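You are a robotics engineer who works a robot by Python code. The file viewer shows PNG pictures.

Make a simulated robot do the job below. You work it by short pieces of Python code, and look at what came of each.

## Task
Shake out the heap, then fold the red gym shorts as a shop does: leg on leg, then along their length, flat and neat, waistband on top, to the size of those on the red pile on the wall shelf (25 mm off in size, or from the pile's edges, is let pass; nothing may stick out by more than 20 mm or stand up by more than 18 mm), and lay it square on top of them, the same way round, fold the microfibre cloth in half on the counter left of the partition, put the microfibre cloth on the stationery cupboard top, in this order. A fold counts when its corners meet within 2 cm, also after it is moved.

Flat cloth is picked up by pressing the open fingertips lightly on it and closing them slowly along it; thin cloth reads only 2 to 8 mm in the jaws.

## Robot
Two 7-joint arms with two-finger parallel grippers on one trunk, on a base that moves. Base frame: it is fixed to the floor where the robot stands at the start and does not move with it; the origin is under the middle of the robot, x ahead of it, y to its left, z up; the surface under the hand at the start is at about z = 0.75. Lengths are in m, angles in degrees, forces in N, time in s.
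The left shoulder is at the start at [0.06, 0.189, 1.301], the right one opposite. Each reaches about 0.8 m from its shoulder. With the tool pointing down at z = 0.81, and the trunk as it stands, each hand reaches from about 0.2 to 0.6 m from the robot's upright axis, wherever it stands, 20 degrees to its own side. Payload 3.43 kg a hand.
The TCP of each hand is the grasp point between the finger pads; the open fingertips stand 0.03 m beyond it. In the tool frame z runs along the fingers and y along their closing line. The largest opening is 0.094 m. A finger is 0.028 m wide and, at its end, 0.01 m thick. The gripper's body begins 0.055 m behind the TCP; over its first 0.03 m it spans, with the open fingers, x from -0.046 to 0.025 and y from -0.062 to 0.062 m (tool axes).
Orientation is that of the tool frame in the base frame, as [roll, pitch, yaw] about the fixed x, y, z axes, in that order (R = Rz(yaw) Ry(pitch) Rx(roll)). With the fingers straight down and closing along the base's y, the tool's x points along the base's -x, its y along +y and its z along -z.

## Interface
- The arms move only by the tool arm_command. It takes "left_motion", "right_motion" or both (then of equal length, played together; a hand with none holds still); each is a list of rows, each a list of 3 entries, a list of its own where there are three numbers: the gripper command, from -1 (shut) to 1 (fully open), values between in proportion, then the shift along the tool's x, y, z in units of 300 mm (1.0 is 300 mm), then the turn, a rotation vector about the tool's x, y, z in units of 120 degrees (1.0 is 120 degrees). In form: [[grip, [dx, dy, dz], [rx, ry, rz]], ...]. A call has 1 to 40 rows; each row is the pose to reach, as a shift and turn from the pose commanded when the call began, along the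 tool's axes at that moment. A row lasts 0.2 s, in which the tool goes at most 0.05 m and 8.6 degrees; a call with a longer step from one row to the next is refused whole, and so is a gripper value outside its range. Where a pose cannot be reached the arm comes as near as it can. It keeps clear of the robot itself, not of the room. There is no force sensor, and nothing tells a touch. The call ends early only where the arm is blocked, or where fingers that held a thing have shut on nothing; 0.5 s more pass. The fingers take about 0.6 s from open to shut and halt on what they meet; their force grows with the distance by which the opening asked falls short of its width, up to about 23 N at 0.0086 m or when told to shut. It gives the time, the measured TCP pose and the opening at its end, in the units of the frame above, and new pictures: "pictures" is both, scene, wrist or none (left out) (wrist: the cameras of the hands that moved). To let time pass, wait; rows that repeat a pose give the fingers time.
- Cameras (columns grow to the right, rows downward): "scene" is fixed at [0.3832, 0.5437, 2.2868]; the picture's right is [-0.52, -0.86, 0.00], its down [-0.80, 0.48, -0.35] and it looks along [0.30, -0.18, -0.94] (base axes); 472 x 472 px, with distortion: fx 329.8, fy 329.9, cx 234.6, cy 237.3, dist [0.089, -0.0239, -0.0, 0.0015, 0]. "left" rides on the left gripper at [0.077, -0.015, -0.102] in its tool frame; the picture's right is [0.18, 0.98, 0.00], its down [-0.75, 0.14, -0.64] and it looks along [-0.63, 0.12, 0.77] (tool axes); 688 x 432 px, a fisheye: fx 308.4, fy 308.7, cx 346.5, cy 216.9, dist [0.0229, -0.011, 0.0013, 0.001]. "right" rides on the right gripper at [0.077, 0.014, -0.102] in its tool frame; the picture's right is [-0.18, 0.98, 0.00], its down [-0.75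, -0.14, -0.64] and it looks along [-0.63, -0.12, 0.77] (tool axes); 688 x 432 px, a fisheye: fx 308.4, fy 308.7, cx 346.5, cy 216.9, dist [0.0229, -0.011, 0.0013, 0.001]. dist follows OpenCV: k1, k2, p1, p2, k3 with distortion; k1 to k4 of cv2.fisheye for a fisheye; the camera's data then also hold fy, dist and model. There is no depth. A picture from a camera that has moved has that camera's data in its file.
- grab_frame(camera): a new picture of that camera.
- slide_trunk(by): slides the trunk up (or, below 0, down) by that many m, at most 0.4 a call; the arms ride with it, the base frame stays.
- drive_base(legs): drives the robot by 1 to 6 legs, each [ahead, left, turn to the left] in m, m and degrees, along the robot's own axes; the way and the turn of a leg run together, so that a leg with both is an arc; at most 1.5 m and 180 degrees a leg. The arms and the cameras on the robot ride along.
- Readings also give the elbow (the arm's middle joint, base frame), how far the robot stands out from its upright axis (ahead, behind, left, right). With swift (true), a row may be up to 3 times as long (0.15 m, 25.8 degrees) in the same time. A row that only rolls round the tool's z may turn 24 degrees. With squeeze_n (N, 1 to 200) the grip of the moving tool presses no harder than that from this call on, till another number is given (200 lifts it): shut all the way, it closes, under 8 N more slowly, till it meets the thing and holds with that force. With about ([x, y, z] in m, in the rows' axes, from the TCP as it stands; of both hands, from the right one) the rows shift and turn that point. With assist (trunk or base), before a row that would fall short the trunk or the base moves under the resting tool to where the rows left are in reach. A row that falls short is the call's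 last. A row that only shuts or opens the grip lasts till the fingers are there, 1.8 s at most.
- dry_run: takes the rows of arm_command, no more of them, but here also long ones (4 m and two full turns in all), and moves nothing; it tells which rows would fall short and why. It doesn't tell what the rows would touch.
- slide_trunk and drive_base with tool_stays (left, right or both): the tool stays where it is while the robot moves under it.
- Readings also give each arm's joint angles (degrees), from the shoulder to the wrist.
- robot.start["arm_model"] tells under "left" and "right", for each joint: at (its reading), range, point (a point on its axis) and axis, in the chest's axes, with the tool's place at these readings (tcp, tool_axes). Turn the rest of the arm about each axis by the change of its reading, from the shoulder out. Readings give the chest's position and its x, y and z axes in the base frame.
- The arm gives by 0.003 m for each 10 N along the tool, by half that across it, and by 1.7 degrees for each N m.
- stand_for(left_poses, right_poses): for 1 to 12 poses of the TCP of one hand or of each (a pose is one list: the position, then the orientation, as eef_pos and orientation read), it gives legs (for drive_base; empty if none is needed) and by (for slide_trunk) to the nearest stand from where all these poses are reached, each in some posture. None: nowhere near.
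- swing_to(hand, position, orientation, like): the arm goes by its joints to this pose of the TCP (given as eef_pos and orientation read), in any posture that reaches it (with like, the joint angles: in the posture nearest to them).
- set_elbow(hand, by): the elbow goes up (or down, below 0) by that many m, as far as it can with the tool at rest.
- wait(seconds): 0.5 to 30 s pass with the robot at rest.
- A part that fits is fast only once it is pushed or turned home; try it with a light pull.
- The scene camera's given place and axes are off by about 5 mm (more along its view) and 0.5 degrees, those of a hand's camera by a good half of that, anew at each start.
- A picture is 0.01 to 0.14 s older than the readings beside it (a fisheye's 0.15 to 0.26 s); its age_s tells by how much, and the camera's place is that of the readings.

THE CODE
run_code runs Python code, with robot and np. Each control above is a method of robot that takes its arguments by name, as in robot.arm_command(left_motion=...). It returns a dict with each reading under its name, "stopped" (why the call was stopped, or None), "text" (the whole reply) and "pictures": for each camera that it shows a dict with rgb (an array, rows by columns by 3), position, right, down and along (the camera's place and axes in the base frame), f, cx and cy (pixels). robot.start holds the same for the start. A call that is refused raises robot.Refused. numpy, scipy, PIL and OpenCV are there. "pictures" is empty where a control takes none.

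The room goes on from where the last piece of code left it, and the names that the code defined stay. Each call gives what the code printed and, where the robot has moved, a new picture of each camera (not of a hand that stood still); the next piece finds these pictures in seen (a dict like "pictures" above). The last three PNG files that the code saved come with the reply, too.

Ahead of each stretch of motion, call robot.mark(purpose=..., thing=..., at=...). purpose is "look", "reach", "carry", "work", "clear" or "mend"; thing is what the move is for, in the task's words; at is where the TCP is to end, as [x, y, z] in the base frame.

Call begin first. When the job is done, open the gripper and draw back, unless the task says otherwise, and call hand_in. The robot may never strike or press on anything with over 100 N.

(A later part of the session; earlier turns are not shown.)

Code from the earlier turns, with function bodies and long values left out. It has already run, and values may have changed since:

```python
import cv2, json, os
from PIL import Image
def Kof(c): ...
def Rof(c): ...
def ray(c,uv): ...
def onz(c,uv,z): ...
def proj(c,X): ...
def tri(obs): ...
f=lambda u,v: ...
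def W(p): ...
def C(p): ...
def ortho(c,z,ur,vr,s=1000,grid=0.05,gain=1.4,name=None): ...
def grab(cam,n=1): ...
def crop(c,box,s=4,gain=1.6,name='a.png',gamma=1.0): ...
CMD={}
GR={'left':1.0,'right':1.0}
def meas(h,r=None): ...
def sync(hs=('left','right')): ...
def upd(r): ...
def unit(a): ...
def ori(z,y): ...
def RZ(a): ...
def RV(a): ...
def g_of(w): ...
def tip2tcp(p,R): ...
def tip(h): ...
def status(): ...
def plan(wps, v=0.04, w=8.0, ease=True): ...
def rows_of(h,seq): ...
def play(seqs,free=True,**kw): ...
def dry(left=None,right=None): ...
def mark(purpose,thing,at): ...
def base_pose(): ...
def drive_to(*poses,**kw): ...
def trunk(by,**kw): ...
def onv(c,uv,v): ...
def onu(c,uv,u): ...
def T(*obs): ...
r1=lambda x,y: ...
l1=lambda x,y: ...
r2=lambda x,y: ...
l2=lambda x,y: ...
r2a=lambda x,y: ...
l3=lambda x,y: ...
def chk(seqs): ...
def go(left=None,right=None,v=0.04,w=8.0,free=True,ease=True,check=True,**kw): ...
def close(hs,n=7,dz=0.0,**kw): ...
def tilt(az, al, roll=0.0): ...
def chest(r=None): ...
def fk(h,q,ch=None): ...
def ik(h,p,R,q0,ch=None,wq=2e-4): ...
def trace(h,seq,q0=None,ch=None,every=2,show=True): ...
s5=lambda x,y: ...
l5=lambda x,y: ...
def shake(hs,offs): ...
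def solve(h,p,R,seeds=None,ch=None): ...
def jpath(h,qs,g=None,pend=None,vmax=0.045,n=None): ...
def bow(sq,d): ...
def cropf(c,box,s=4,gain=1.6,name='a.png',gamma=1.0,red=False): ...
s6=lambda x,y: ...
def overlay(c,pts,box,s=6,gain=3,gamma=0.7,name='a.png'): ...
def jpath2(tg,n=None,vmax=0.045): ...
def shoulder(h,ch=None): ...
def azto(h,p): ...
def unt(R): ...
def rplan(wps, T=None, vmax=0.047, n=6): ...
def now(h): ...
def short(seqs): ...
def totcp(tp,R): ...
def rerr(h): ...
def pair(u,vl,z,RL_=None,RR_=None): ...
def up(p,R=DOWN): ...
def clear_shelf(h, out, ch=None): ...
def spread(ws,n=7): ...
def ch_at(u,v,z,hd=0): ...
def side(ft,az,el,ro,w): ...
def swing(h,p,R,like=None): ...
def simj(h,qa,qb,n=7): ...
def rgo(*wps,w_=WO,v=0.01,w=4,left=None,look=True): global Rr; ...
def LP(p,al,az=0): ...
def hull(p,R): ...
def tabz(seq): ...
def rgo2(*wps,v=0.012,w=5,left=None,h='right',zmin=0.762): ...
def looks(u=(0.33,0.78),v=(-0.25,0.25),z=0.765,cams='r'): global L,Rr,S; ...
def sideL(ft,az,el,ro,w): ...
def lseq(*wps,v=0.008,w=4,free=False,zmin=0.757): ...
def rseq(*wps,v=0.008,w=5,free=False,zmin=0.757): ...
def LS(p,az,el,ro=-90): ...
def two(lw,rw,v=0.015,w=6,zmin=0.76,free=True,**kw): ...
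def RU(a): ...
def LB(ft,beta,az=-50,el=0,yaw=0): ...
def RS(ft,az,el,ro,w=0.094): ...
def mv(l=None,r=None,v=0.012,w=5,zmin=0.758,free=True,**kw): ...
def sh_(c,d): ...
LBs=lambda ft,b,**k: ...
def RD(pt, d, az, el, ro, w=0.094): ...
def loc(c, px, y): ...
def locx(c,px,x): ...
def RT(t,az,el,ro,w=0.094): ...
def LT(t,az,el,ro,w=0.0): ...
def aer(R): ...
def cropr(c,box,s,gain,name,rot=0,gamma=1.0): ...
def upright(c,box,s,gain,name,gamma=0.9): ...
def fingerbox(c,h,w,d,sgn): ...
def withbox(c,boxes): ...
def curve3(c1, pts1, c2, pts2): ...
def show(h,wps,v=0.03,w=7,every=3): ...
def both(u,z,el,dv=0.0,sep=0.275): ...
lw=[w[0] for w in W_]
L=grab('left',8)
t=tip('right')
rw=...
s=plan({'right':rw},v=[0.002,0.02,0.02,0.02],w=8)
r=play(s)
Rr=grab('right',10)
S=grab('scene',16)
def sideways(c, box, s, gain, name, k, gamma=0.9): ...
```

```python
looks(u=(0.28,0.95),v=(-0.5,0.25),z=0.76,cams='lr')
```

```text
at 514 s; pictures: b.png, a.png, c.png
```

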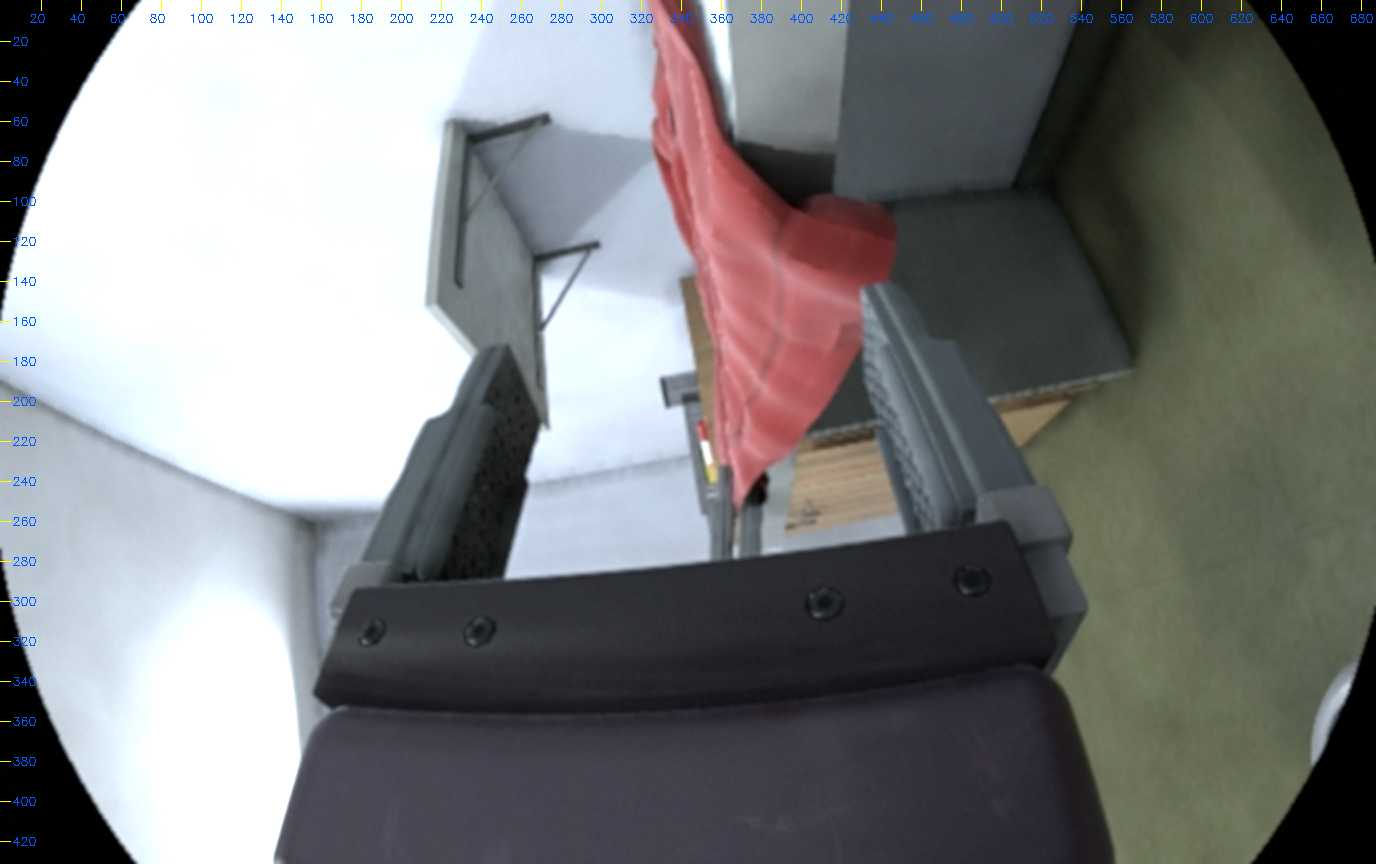

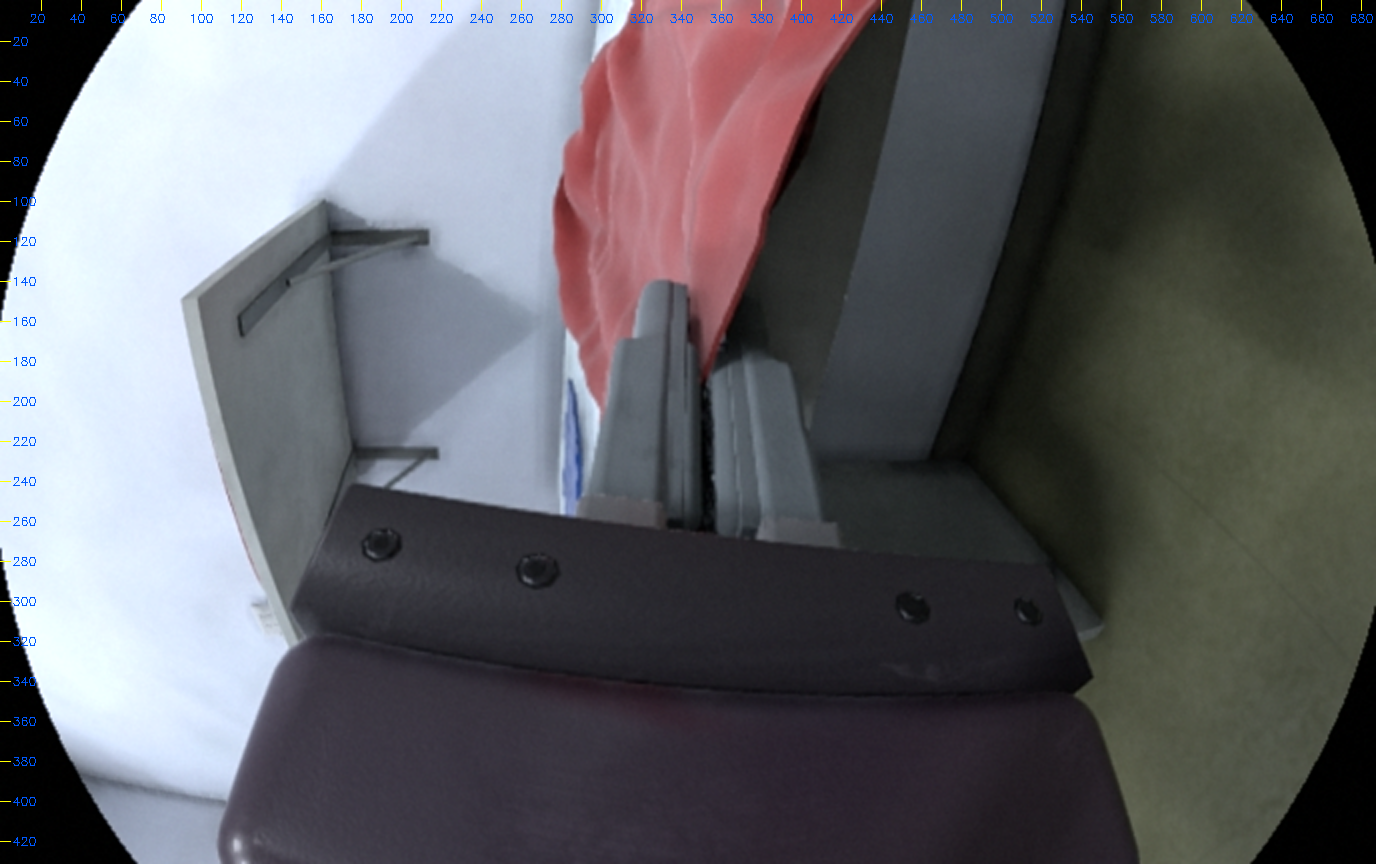

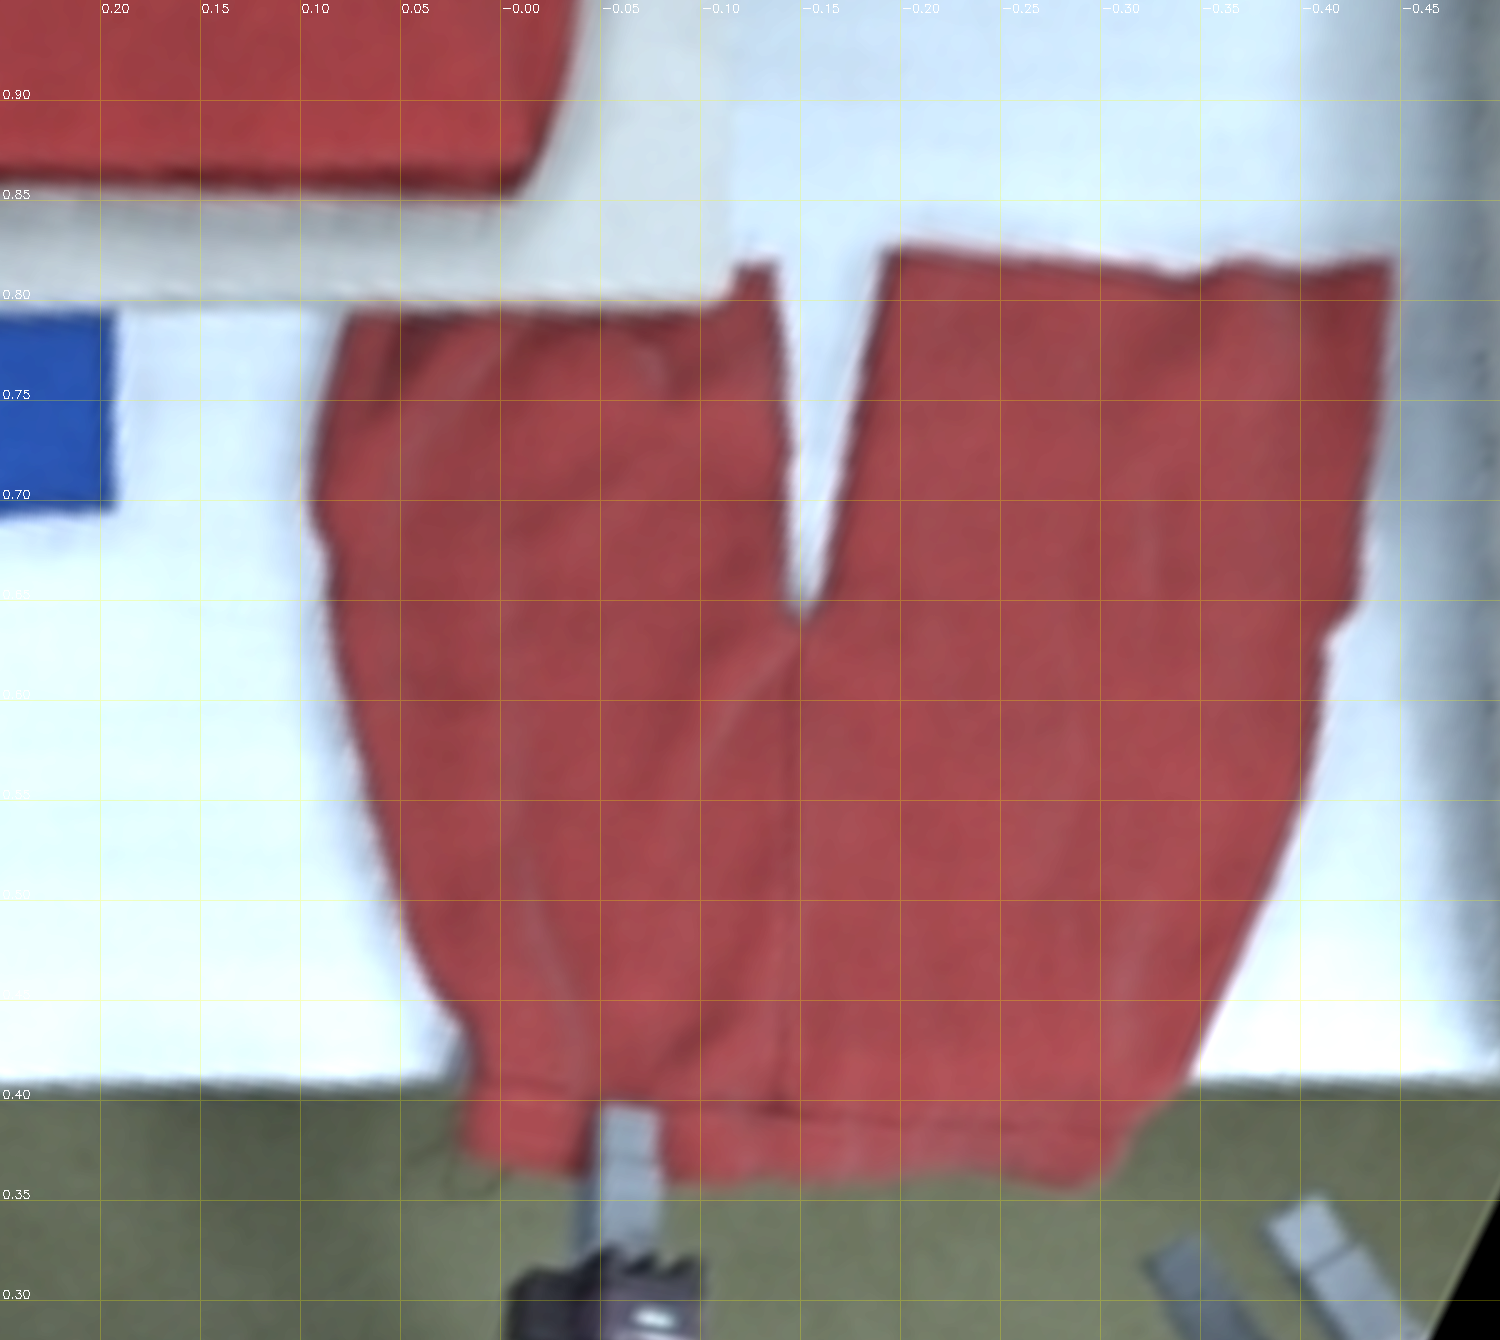

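```python
sideways(Rr,(300,0,480,280),s=5,gain=2,name='a.png',k=1)
ortho(S,1.10,(0.62,1.05),(0.0,0.5),s=2000,gain=1.8,name='b.png')
cropf(S,(0,0,472,472),s=2,gain=1.5,name='c.png')
```

```text
at 514 s; pictures: a.png, b.png, c.png
```

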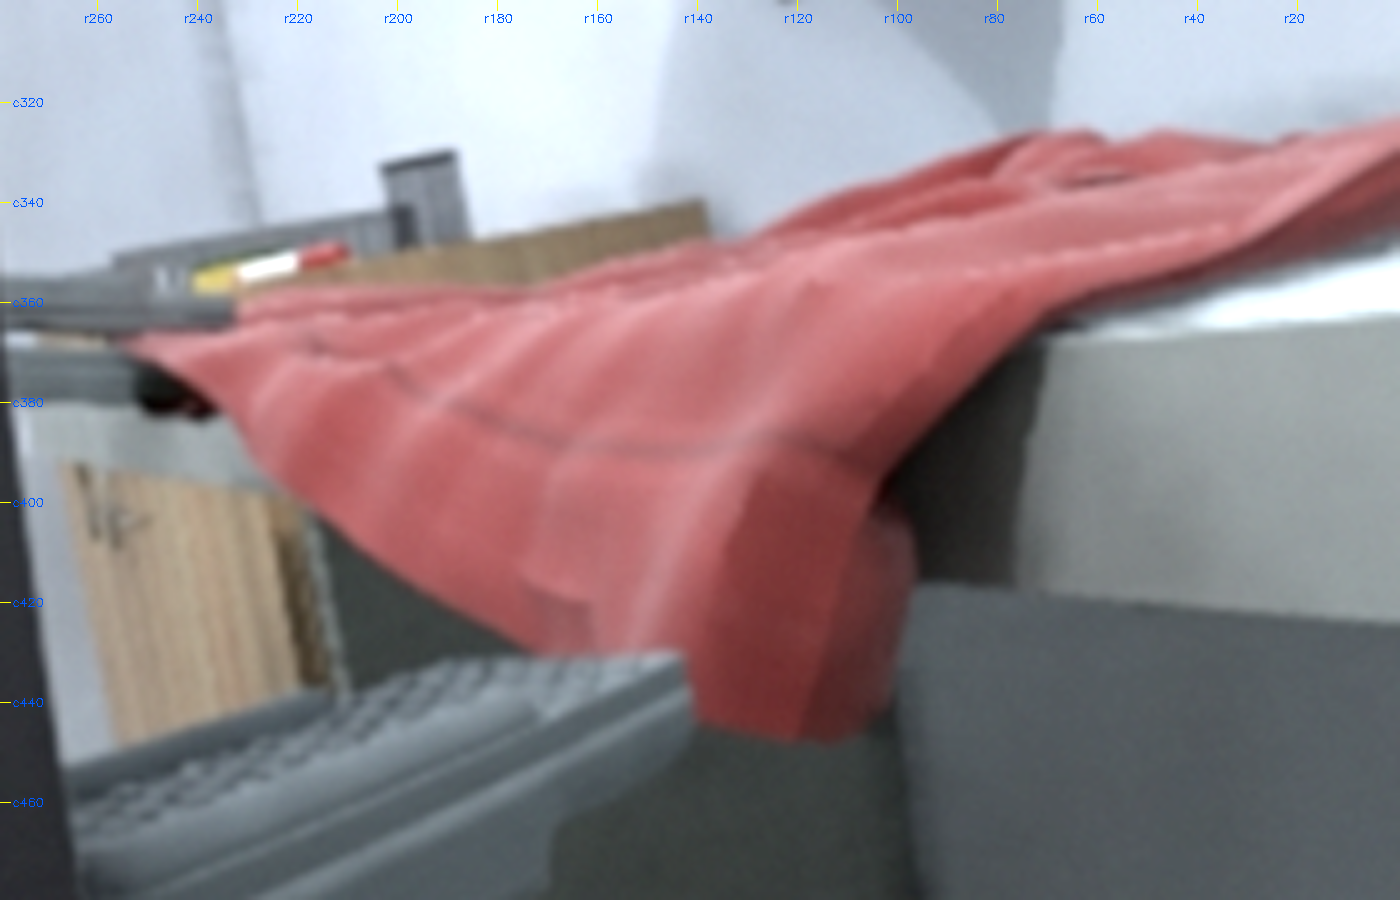

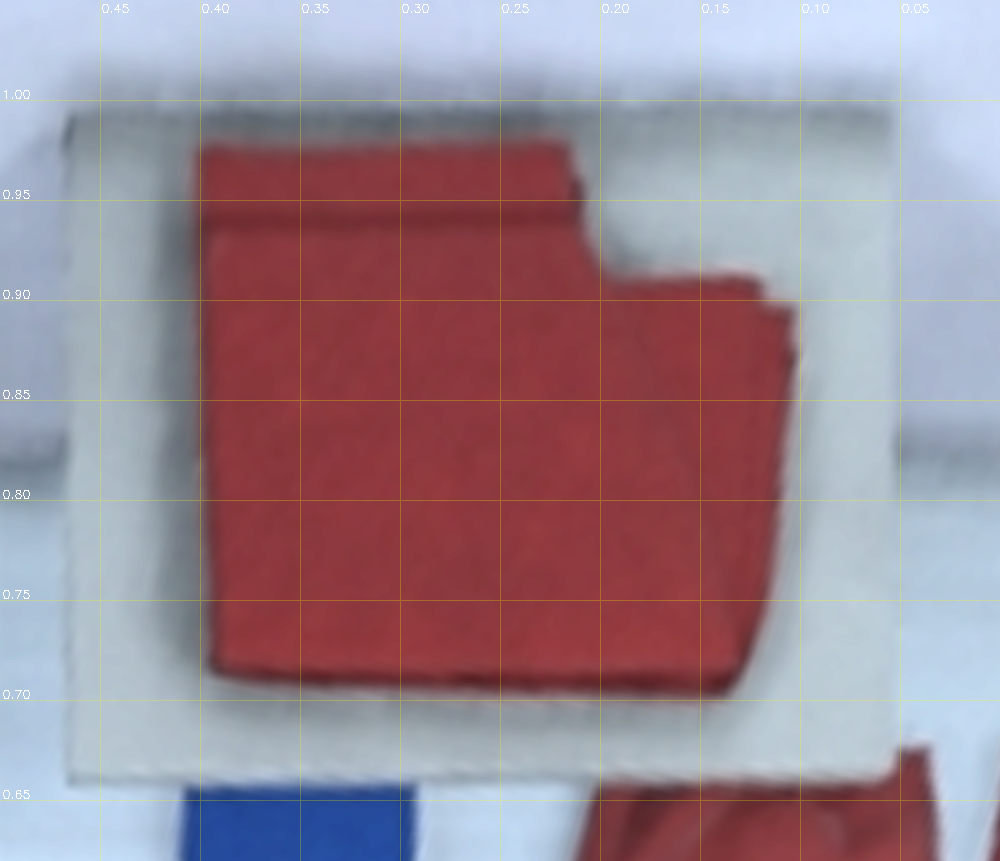

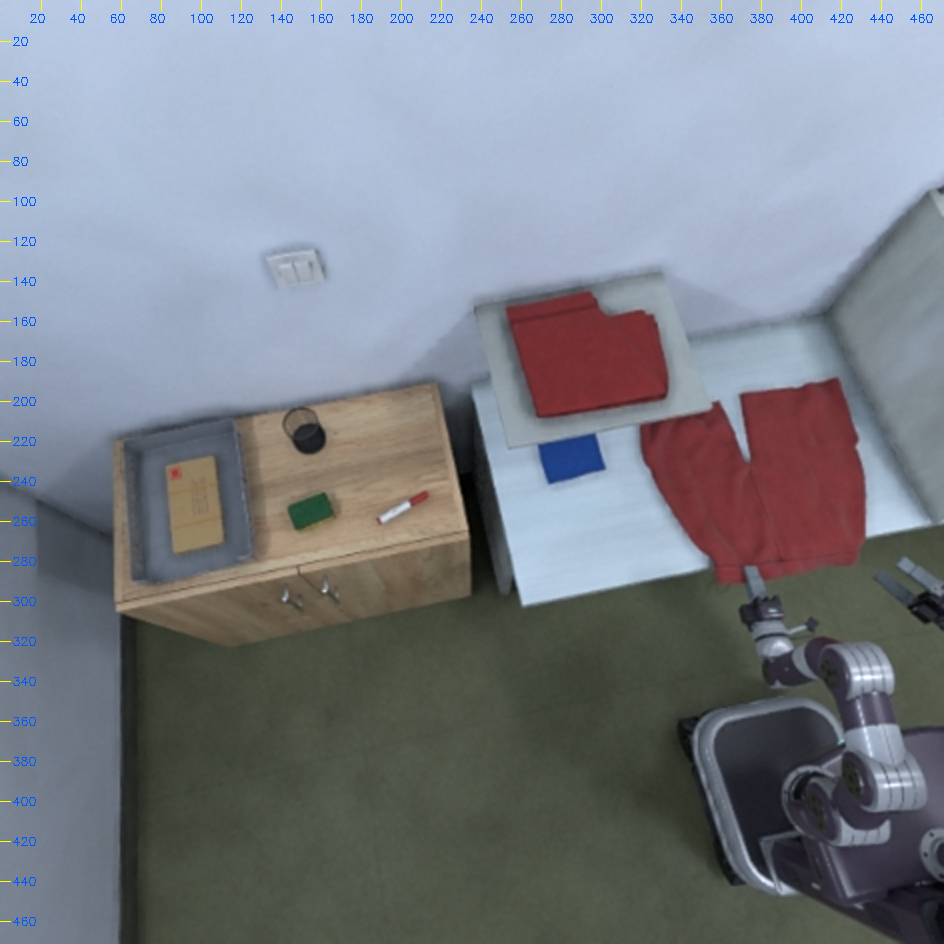

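```python
def handpts(p,R,w=0.094):
    # coarse surface points of a hand: fingers, body, camera, wrist
    P=[]
    for sg in (-1,1):
        for z in np.linspace(-0.055,0.03,8):
            for x in (-0.014,0.014):
                for t in (0,0.012): P.append([x,sg*(w/2+t),z])
    for x in np.linspace(-0.046,0.025,4):
        for y in np.linspace(-0.062,0.062,6):
            for z in (-0.055,-0.07,-0.085): P.append([x,y,z])
    for z in np.linspace(-0.09,-0.24,7):
        for a in np.linspace(0,2*np.pi,10,endpoint=False): P.append([0.048*np.cos(a),0.048*np.sin(a),z])
    for x in (0.06,0.10):
        for y in (-0.035,0,0.035):
            for z in (-0.085,-0.125): P.append([x,y,z])
    return p+np.array(P)@R.T
from scipy.spatial.distance import cdist
def wof(g): return (g+1)/2*0.094
def gap(s):
    n=len(list(s.values())[0]); out=[]
    for i in range(n):
        a=s['left'][i] if 'left' in s else (*CMD['left'],GR['left']); b=s['right'][i] if 'right' in s else (*CMD['right'],GR['right'])
        out.append(cdist(handpts(a[0],a[1],wof(a[2])),handpts(b[0],b[1],wof(b[2]))).min())
    return np.round(out,3)
lw=[LT((0.397,-0.055,0.818),-3,14,-60),LT((0.398,-0.10,0.852),3,13,-25),LT((0.398,-0.15,0.862),6,10,5),LT((0.398,-0.20,0.85),7,8,38),LT((0.397,-0.245,0.815),7,6,72),LT((0.396,-0.262,0.79),7,5,90)]
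rw=[RT((0.335-0.002*i,-0.3355-0.0075*i,0.774-0.001*i),30+15*i/6,5,-90) for i in range(1,7)]
s=plan({'left':lw,'right':rw},v=0.02,w=7); print(len(s['left']),short(s),tabz(s['left']),tabz(s['right'])); print(gap(s))
trace('left',s['left'],every=4); trace('right',s['right'],every=9);
```

```text
26 [] 9 9
[0.202 0.197 0.192 0.187 0.183 0.179 0.174 0.17  0.166 0.165 0.153 0.141
 0.131 0.123 0.114 0.102 0.088 0.073 0.06  0.05  0.046 0.048 0.052 0.053
 0.051 0.05 ]
0 [ -7.  22.  48. 113.  -0. -80.  87.] err 0.000 0.0 elb [ 0.14 -0.01  1.09] wr [ 0.17 -0.01  0.82]
4 [-15.  13.  41. 119.  13. -70.  57.] err 0.000 0.0 elb [ 0.11 -0.03  1.14] wr [ 0.17 -0.05  0.88]
8 [-27.  13.  34. 119.  32. -65.  21.] err 0.000 0.0 elb [ 0.08 -0.06  1.16] wr [ 0.17 -0.1   0.9 ]
12 [-38.  19.  29. 115.  47. -68. -13.] err 0.000 0.0 elb [ 0.08 -0.1   1.15] wr [ 0.17 -0.17  0.9 ]
16 [-45.  28.  24. 110.  55. -70. -45.] err 0.000 0.0 elb [ 0.08 -0.13  1.13] wr [ 0.17 -0.22  0.89]
20 [-49.  37.  21. 103.  60. -74. -75.] err 0.000 0.0 elb [ 0.09 -0.17  1.1 ] wr [ 0.17 -0.26  0.86]
24 [ -53.   48.   18.   97.   62.  -76. -103.] err 0.000 0.0 elb [ 0.1  -0.2   1.06] wr [ 0.16 -0.29  0.81]
25 [ -53.   49.   18.   96.   62.  -77. -105.] err 0.000 0.0 elb [ 0.1  -0.2   1.06] wr [ 0.16 -0.29  0.81]
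0 [ 25.  16.  65. 102. -55. -86. -92.] err 0.000 0.0 elb [ 0.11 -0.44  1.07] wr [ 0.13 -0.45  0.8 ]
9 [ 31.  19.  63.  98. -67. -85. -90.] err 0.000 0.0 elb [ 0.11 -0.47  1.06] wr [ 0.14 -0.49  0.79]
18 [ 36.  22.  60.  94. -77. -84. -86.] err 0.000 0.0 elb [ 0.11 -0.49  1.06] wr [ 0.15 -0.52  0.79]
25 [ 39.  25.  58.  90. -85. -84. -83.] err 0.000 0.0 elb [ 0.1  -0.5   1.05] wr [ 0.16 -0.55  0.79]
at 514 s; pictures: scene
```

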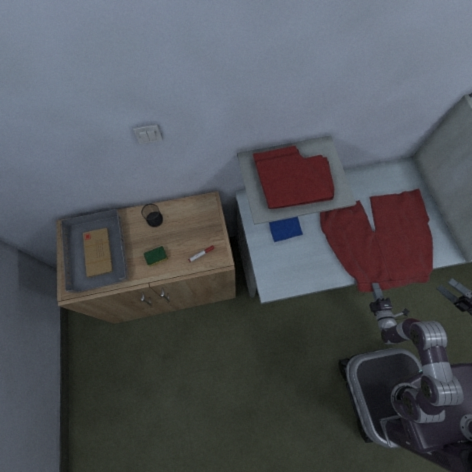

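```python
mark('work','red gym shorts',lw[-1][0])
mv(lw,rw,v=0.02,w=7)
looks(u=(0.28,0.95),v=(-0.5,0.25),z=0.76,cams='lr')
sideways(Rr,(220,0,500,300),s=4,gain=2,name='b.png',k=1)
sideways(L,(200,0,500,300),s=4,gain=1.8,name='a.png',k=-1)
```

```text
w 0.0068 0.0927 qL [-52.6, 47.1, 20.2, 95.7, 61.7, -76.6, -104.8] qR [39.1, 24.7, 58.1, 90.4, -84.5, -84.5, -82.7] tabz 9
at 532 s; pictures: scene, right, left, c.png, b.png, a.png
```

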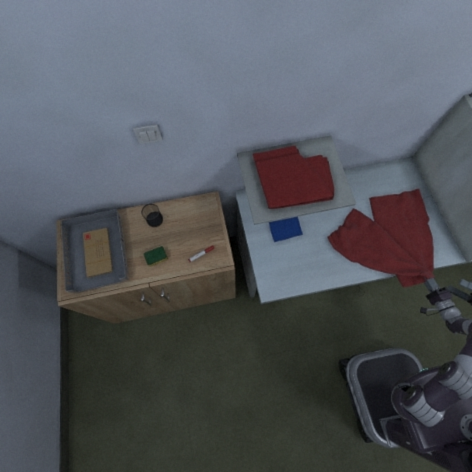

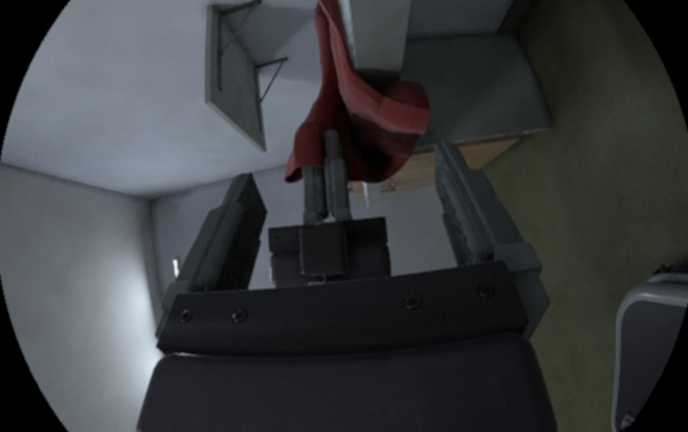

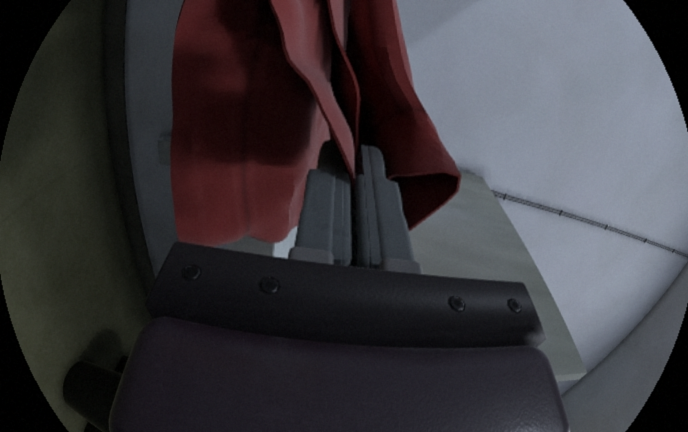

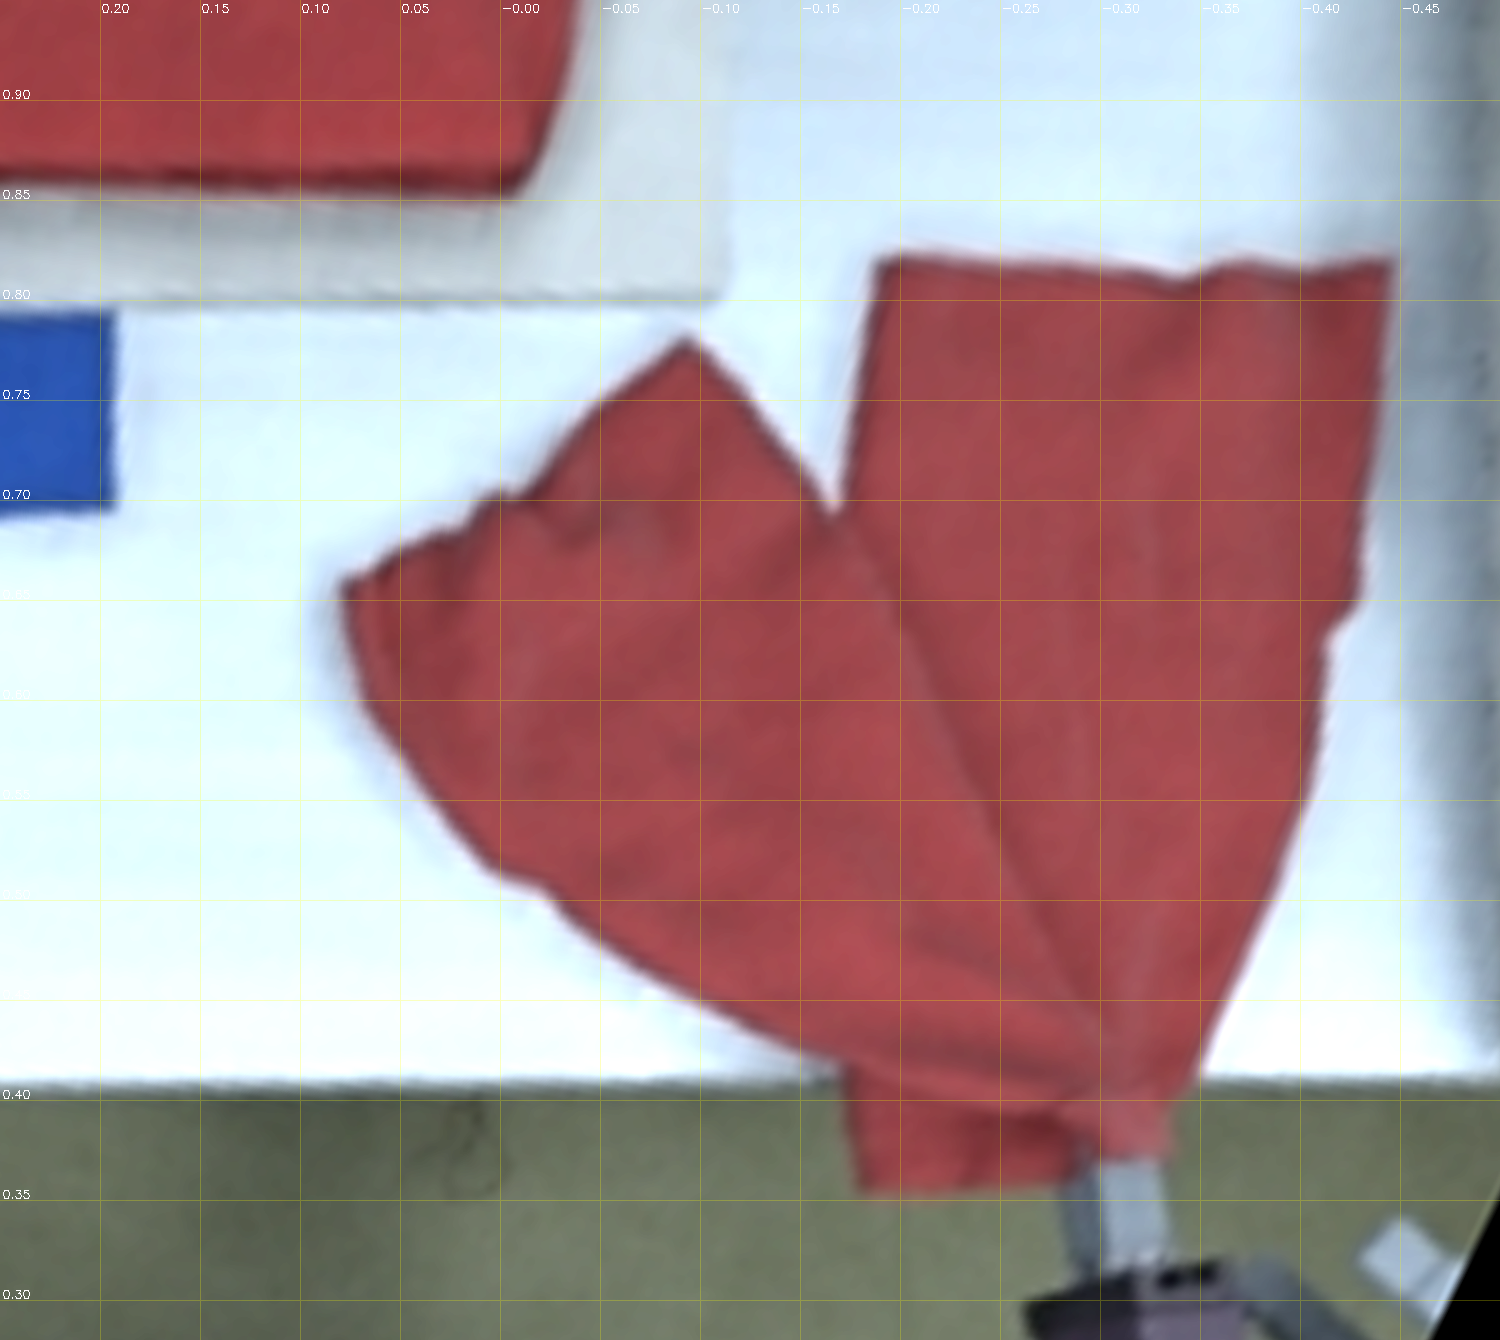

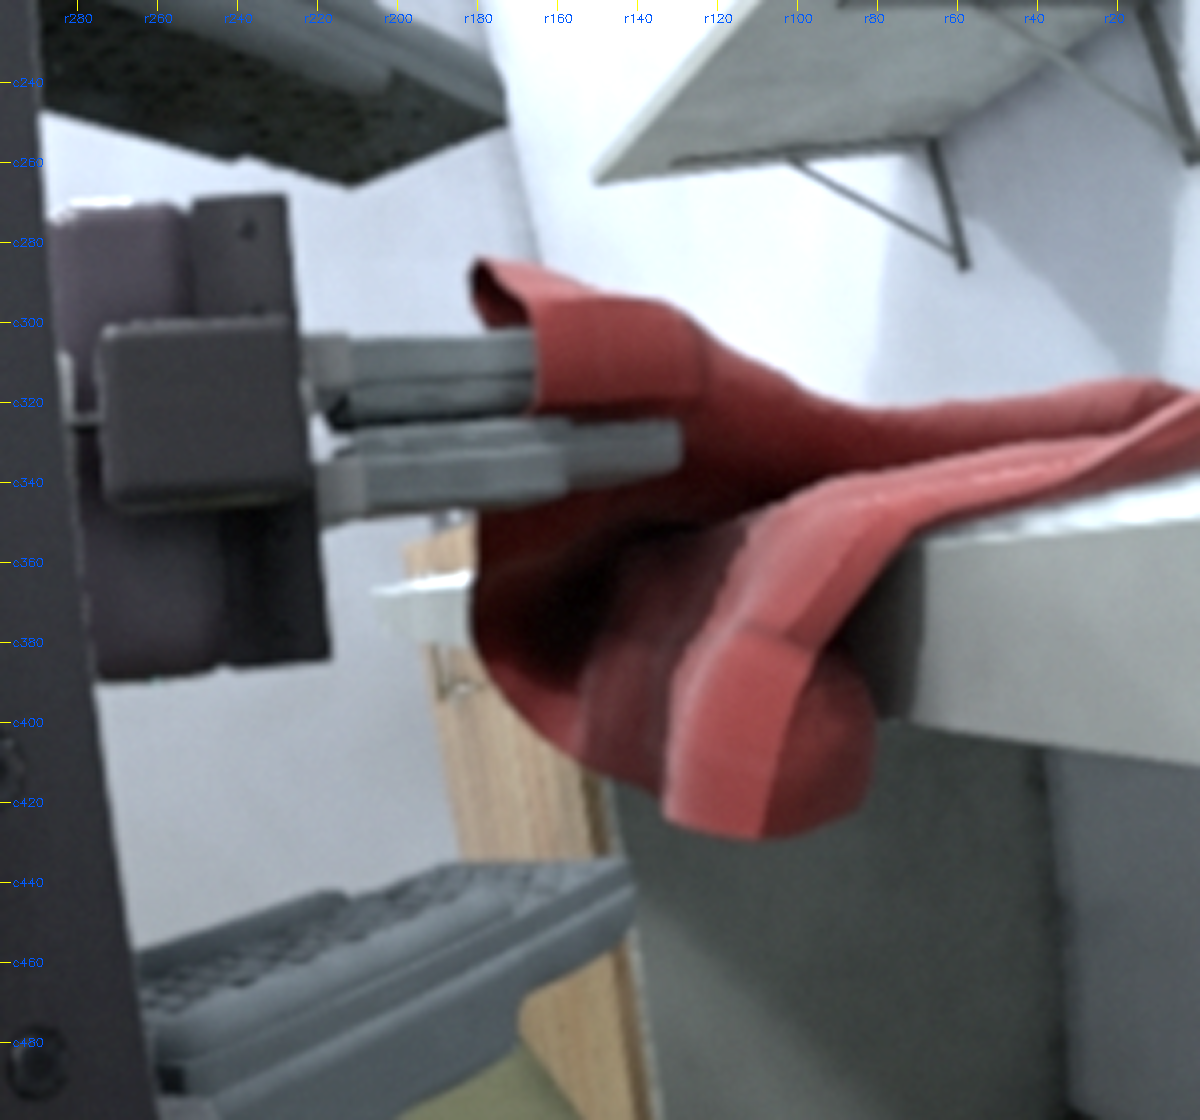

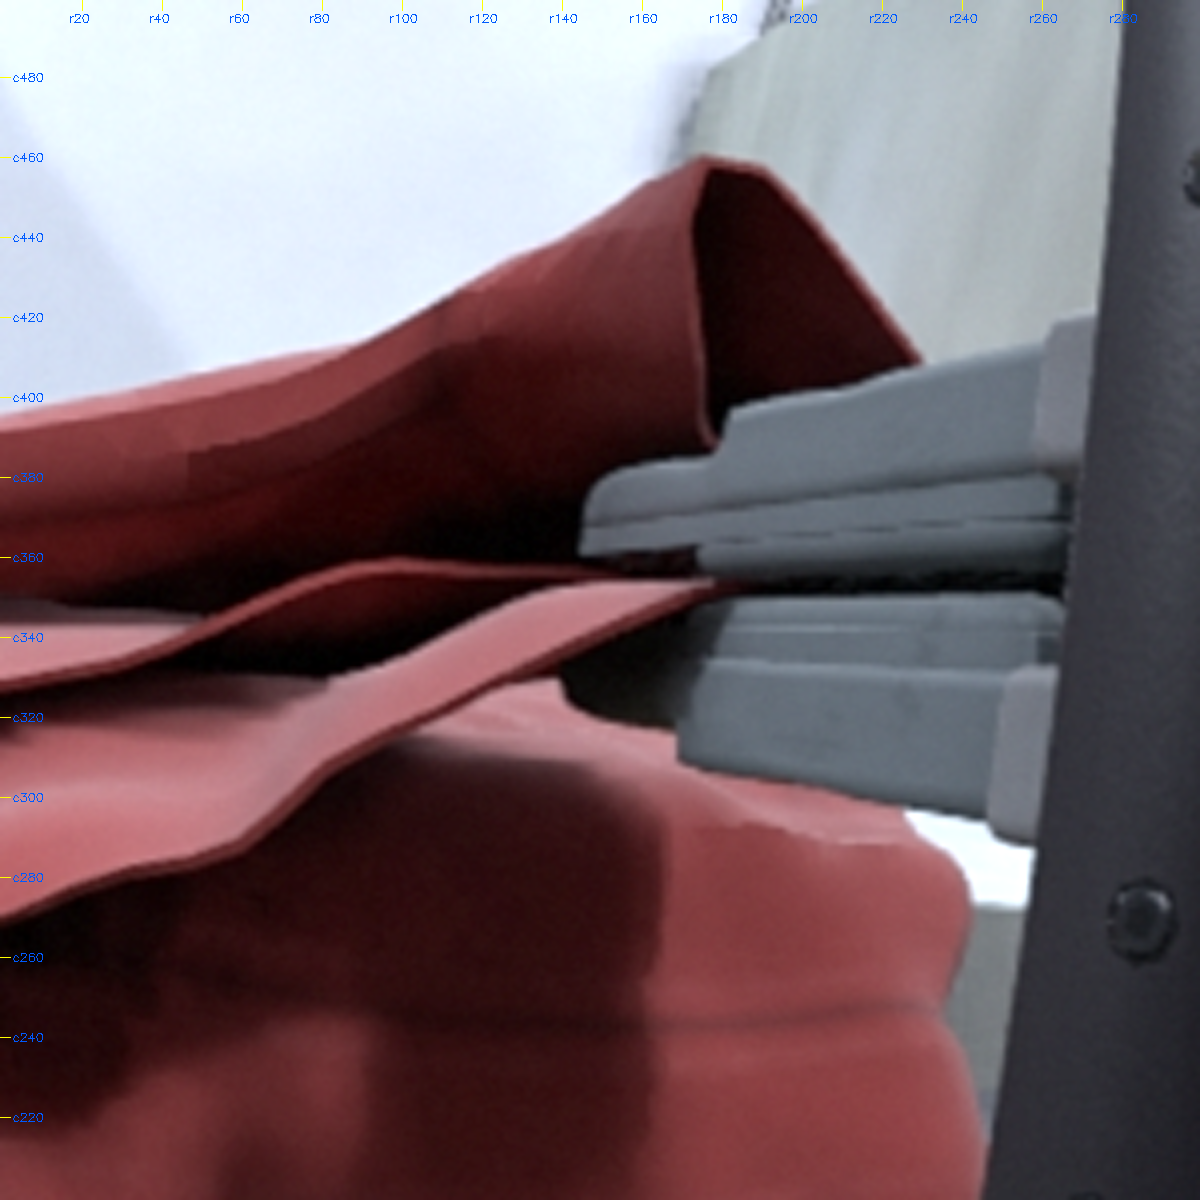

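```python
status()
for a,b in (((179.75,284.5),(175.75,459.75)),((179.75,284.5),(190.75,457.25)),((166.25,294.5),(229.5,408.75))):
    print(T((Rr,a[::-1]),(L,b[::-1])))
for u in (0.365,0.37,0.375):
    print(u,onu(L,np.array([[459.75,175.75],[457.25,190.75],[389.25,177.5],[408.75,229.5],[420,173]]),u).round(3))
    print(u,onu(Rr,np.array([[284.5,179.75],[294.5,166.25],[322.5,165.5],[300,178]]),u).round(3))
sideways(Rr,(260,60,380,220),s=8,gain=2.2,name='b.png',k=1)
sideways(L,(330,0,480,260),s=5,gain=2.6,name='a.png',k=-1,gamma=0.7)
ortho(S,0.82,(0.30,0.52),(-0.36,-0.08),s=4000,gain=2.2,name='c.png');
```

```text
t 520.7 stopped None base [-0.1332 -0.168 ] 0.2 chest z 0.9232
  left tcp [ 0.367  -0.2659  0.7929] tip [ 0.3967 -0.2624  0.7902] z [ 0.99  0.12 -0.09] y [0.09 0.01 1.  ] w 0.0068 err [0. 0. 0.] 
      q [-52.6, 47.1, 20.2, 95.7, 61.7, -76.6, -104.8] elb [ 0.095 -0.2    1.061]
  right tcp [ 0.3022 -0.4013  0.7708] tip [ 0.3234 -0.3803  0.7683] z [ 0.71  0.7  -0.08] y [-0.07 -0.05 -1.  ] w 0.0927 err [0. 0. 0.] 
      q [39.1, 24.7, 58.1, 90.4, -84.5, -84.5, -82.7] elb [ 0.105 -0.502  1.054]
(array([ 0.3623, -0.2412,  0.8338]), [0.0003, 0.0003])
(array([ 0.3605, -0.2465,  0.8334]), [0.0006, 0.0006])
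(array([ 0.3636, -0.2697,  0.8188]), [0.0027, 0.0027])
0.365 [[ 0.365 -0.242  0.835]
 [ 0.365 -0.249  0.836]
 [ 0.365 -0.25   0.807]
 [ 0.365 -0.271  0.822]
 [ 0.365 -0.245  0.819]]
0.365 [[ 0.365 -0.231  0.837]
 [ 0.365 -0.268  0.817]
 [ 0.365 -0.25   0.794]
 [ 0.365 -0.224  0.822]]
0.37 [[ 0.37  -0.244  0.837]
 [ 0.37  -0.251  0.838]
 [ 0.37  -0.252  0.808]
 [ 0.37  -0.275  0.824]
 [ 0.37  -0.247  0.82 ]]
0.37 [[ 0.37  -0.213  0.841]
 [ 0.37  -0.252  0.82 ]
 [ 0.37  -0.233  0.795]
 [ 0.37  -0.205  0.825]]
0.375 [[ 0.375 -0.246  0.839]
 [ 0.375 -0.253  0.84 ]
 [ 0.375 -0.254  0.809]
 [ 0.375 -0.278  0.825]
 [ 0.375 -0.249  0.821]]
0.375 [[ 0.375 -0.194  0.846]
 [ 0.375 -0.236  0.823]
 [ 0.375 -0.216  0.797]
 [ 0.375 -0.186  0.829]]
at 532 s; pictures: b.png, a.png, c.png
```

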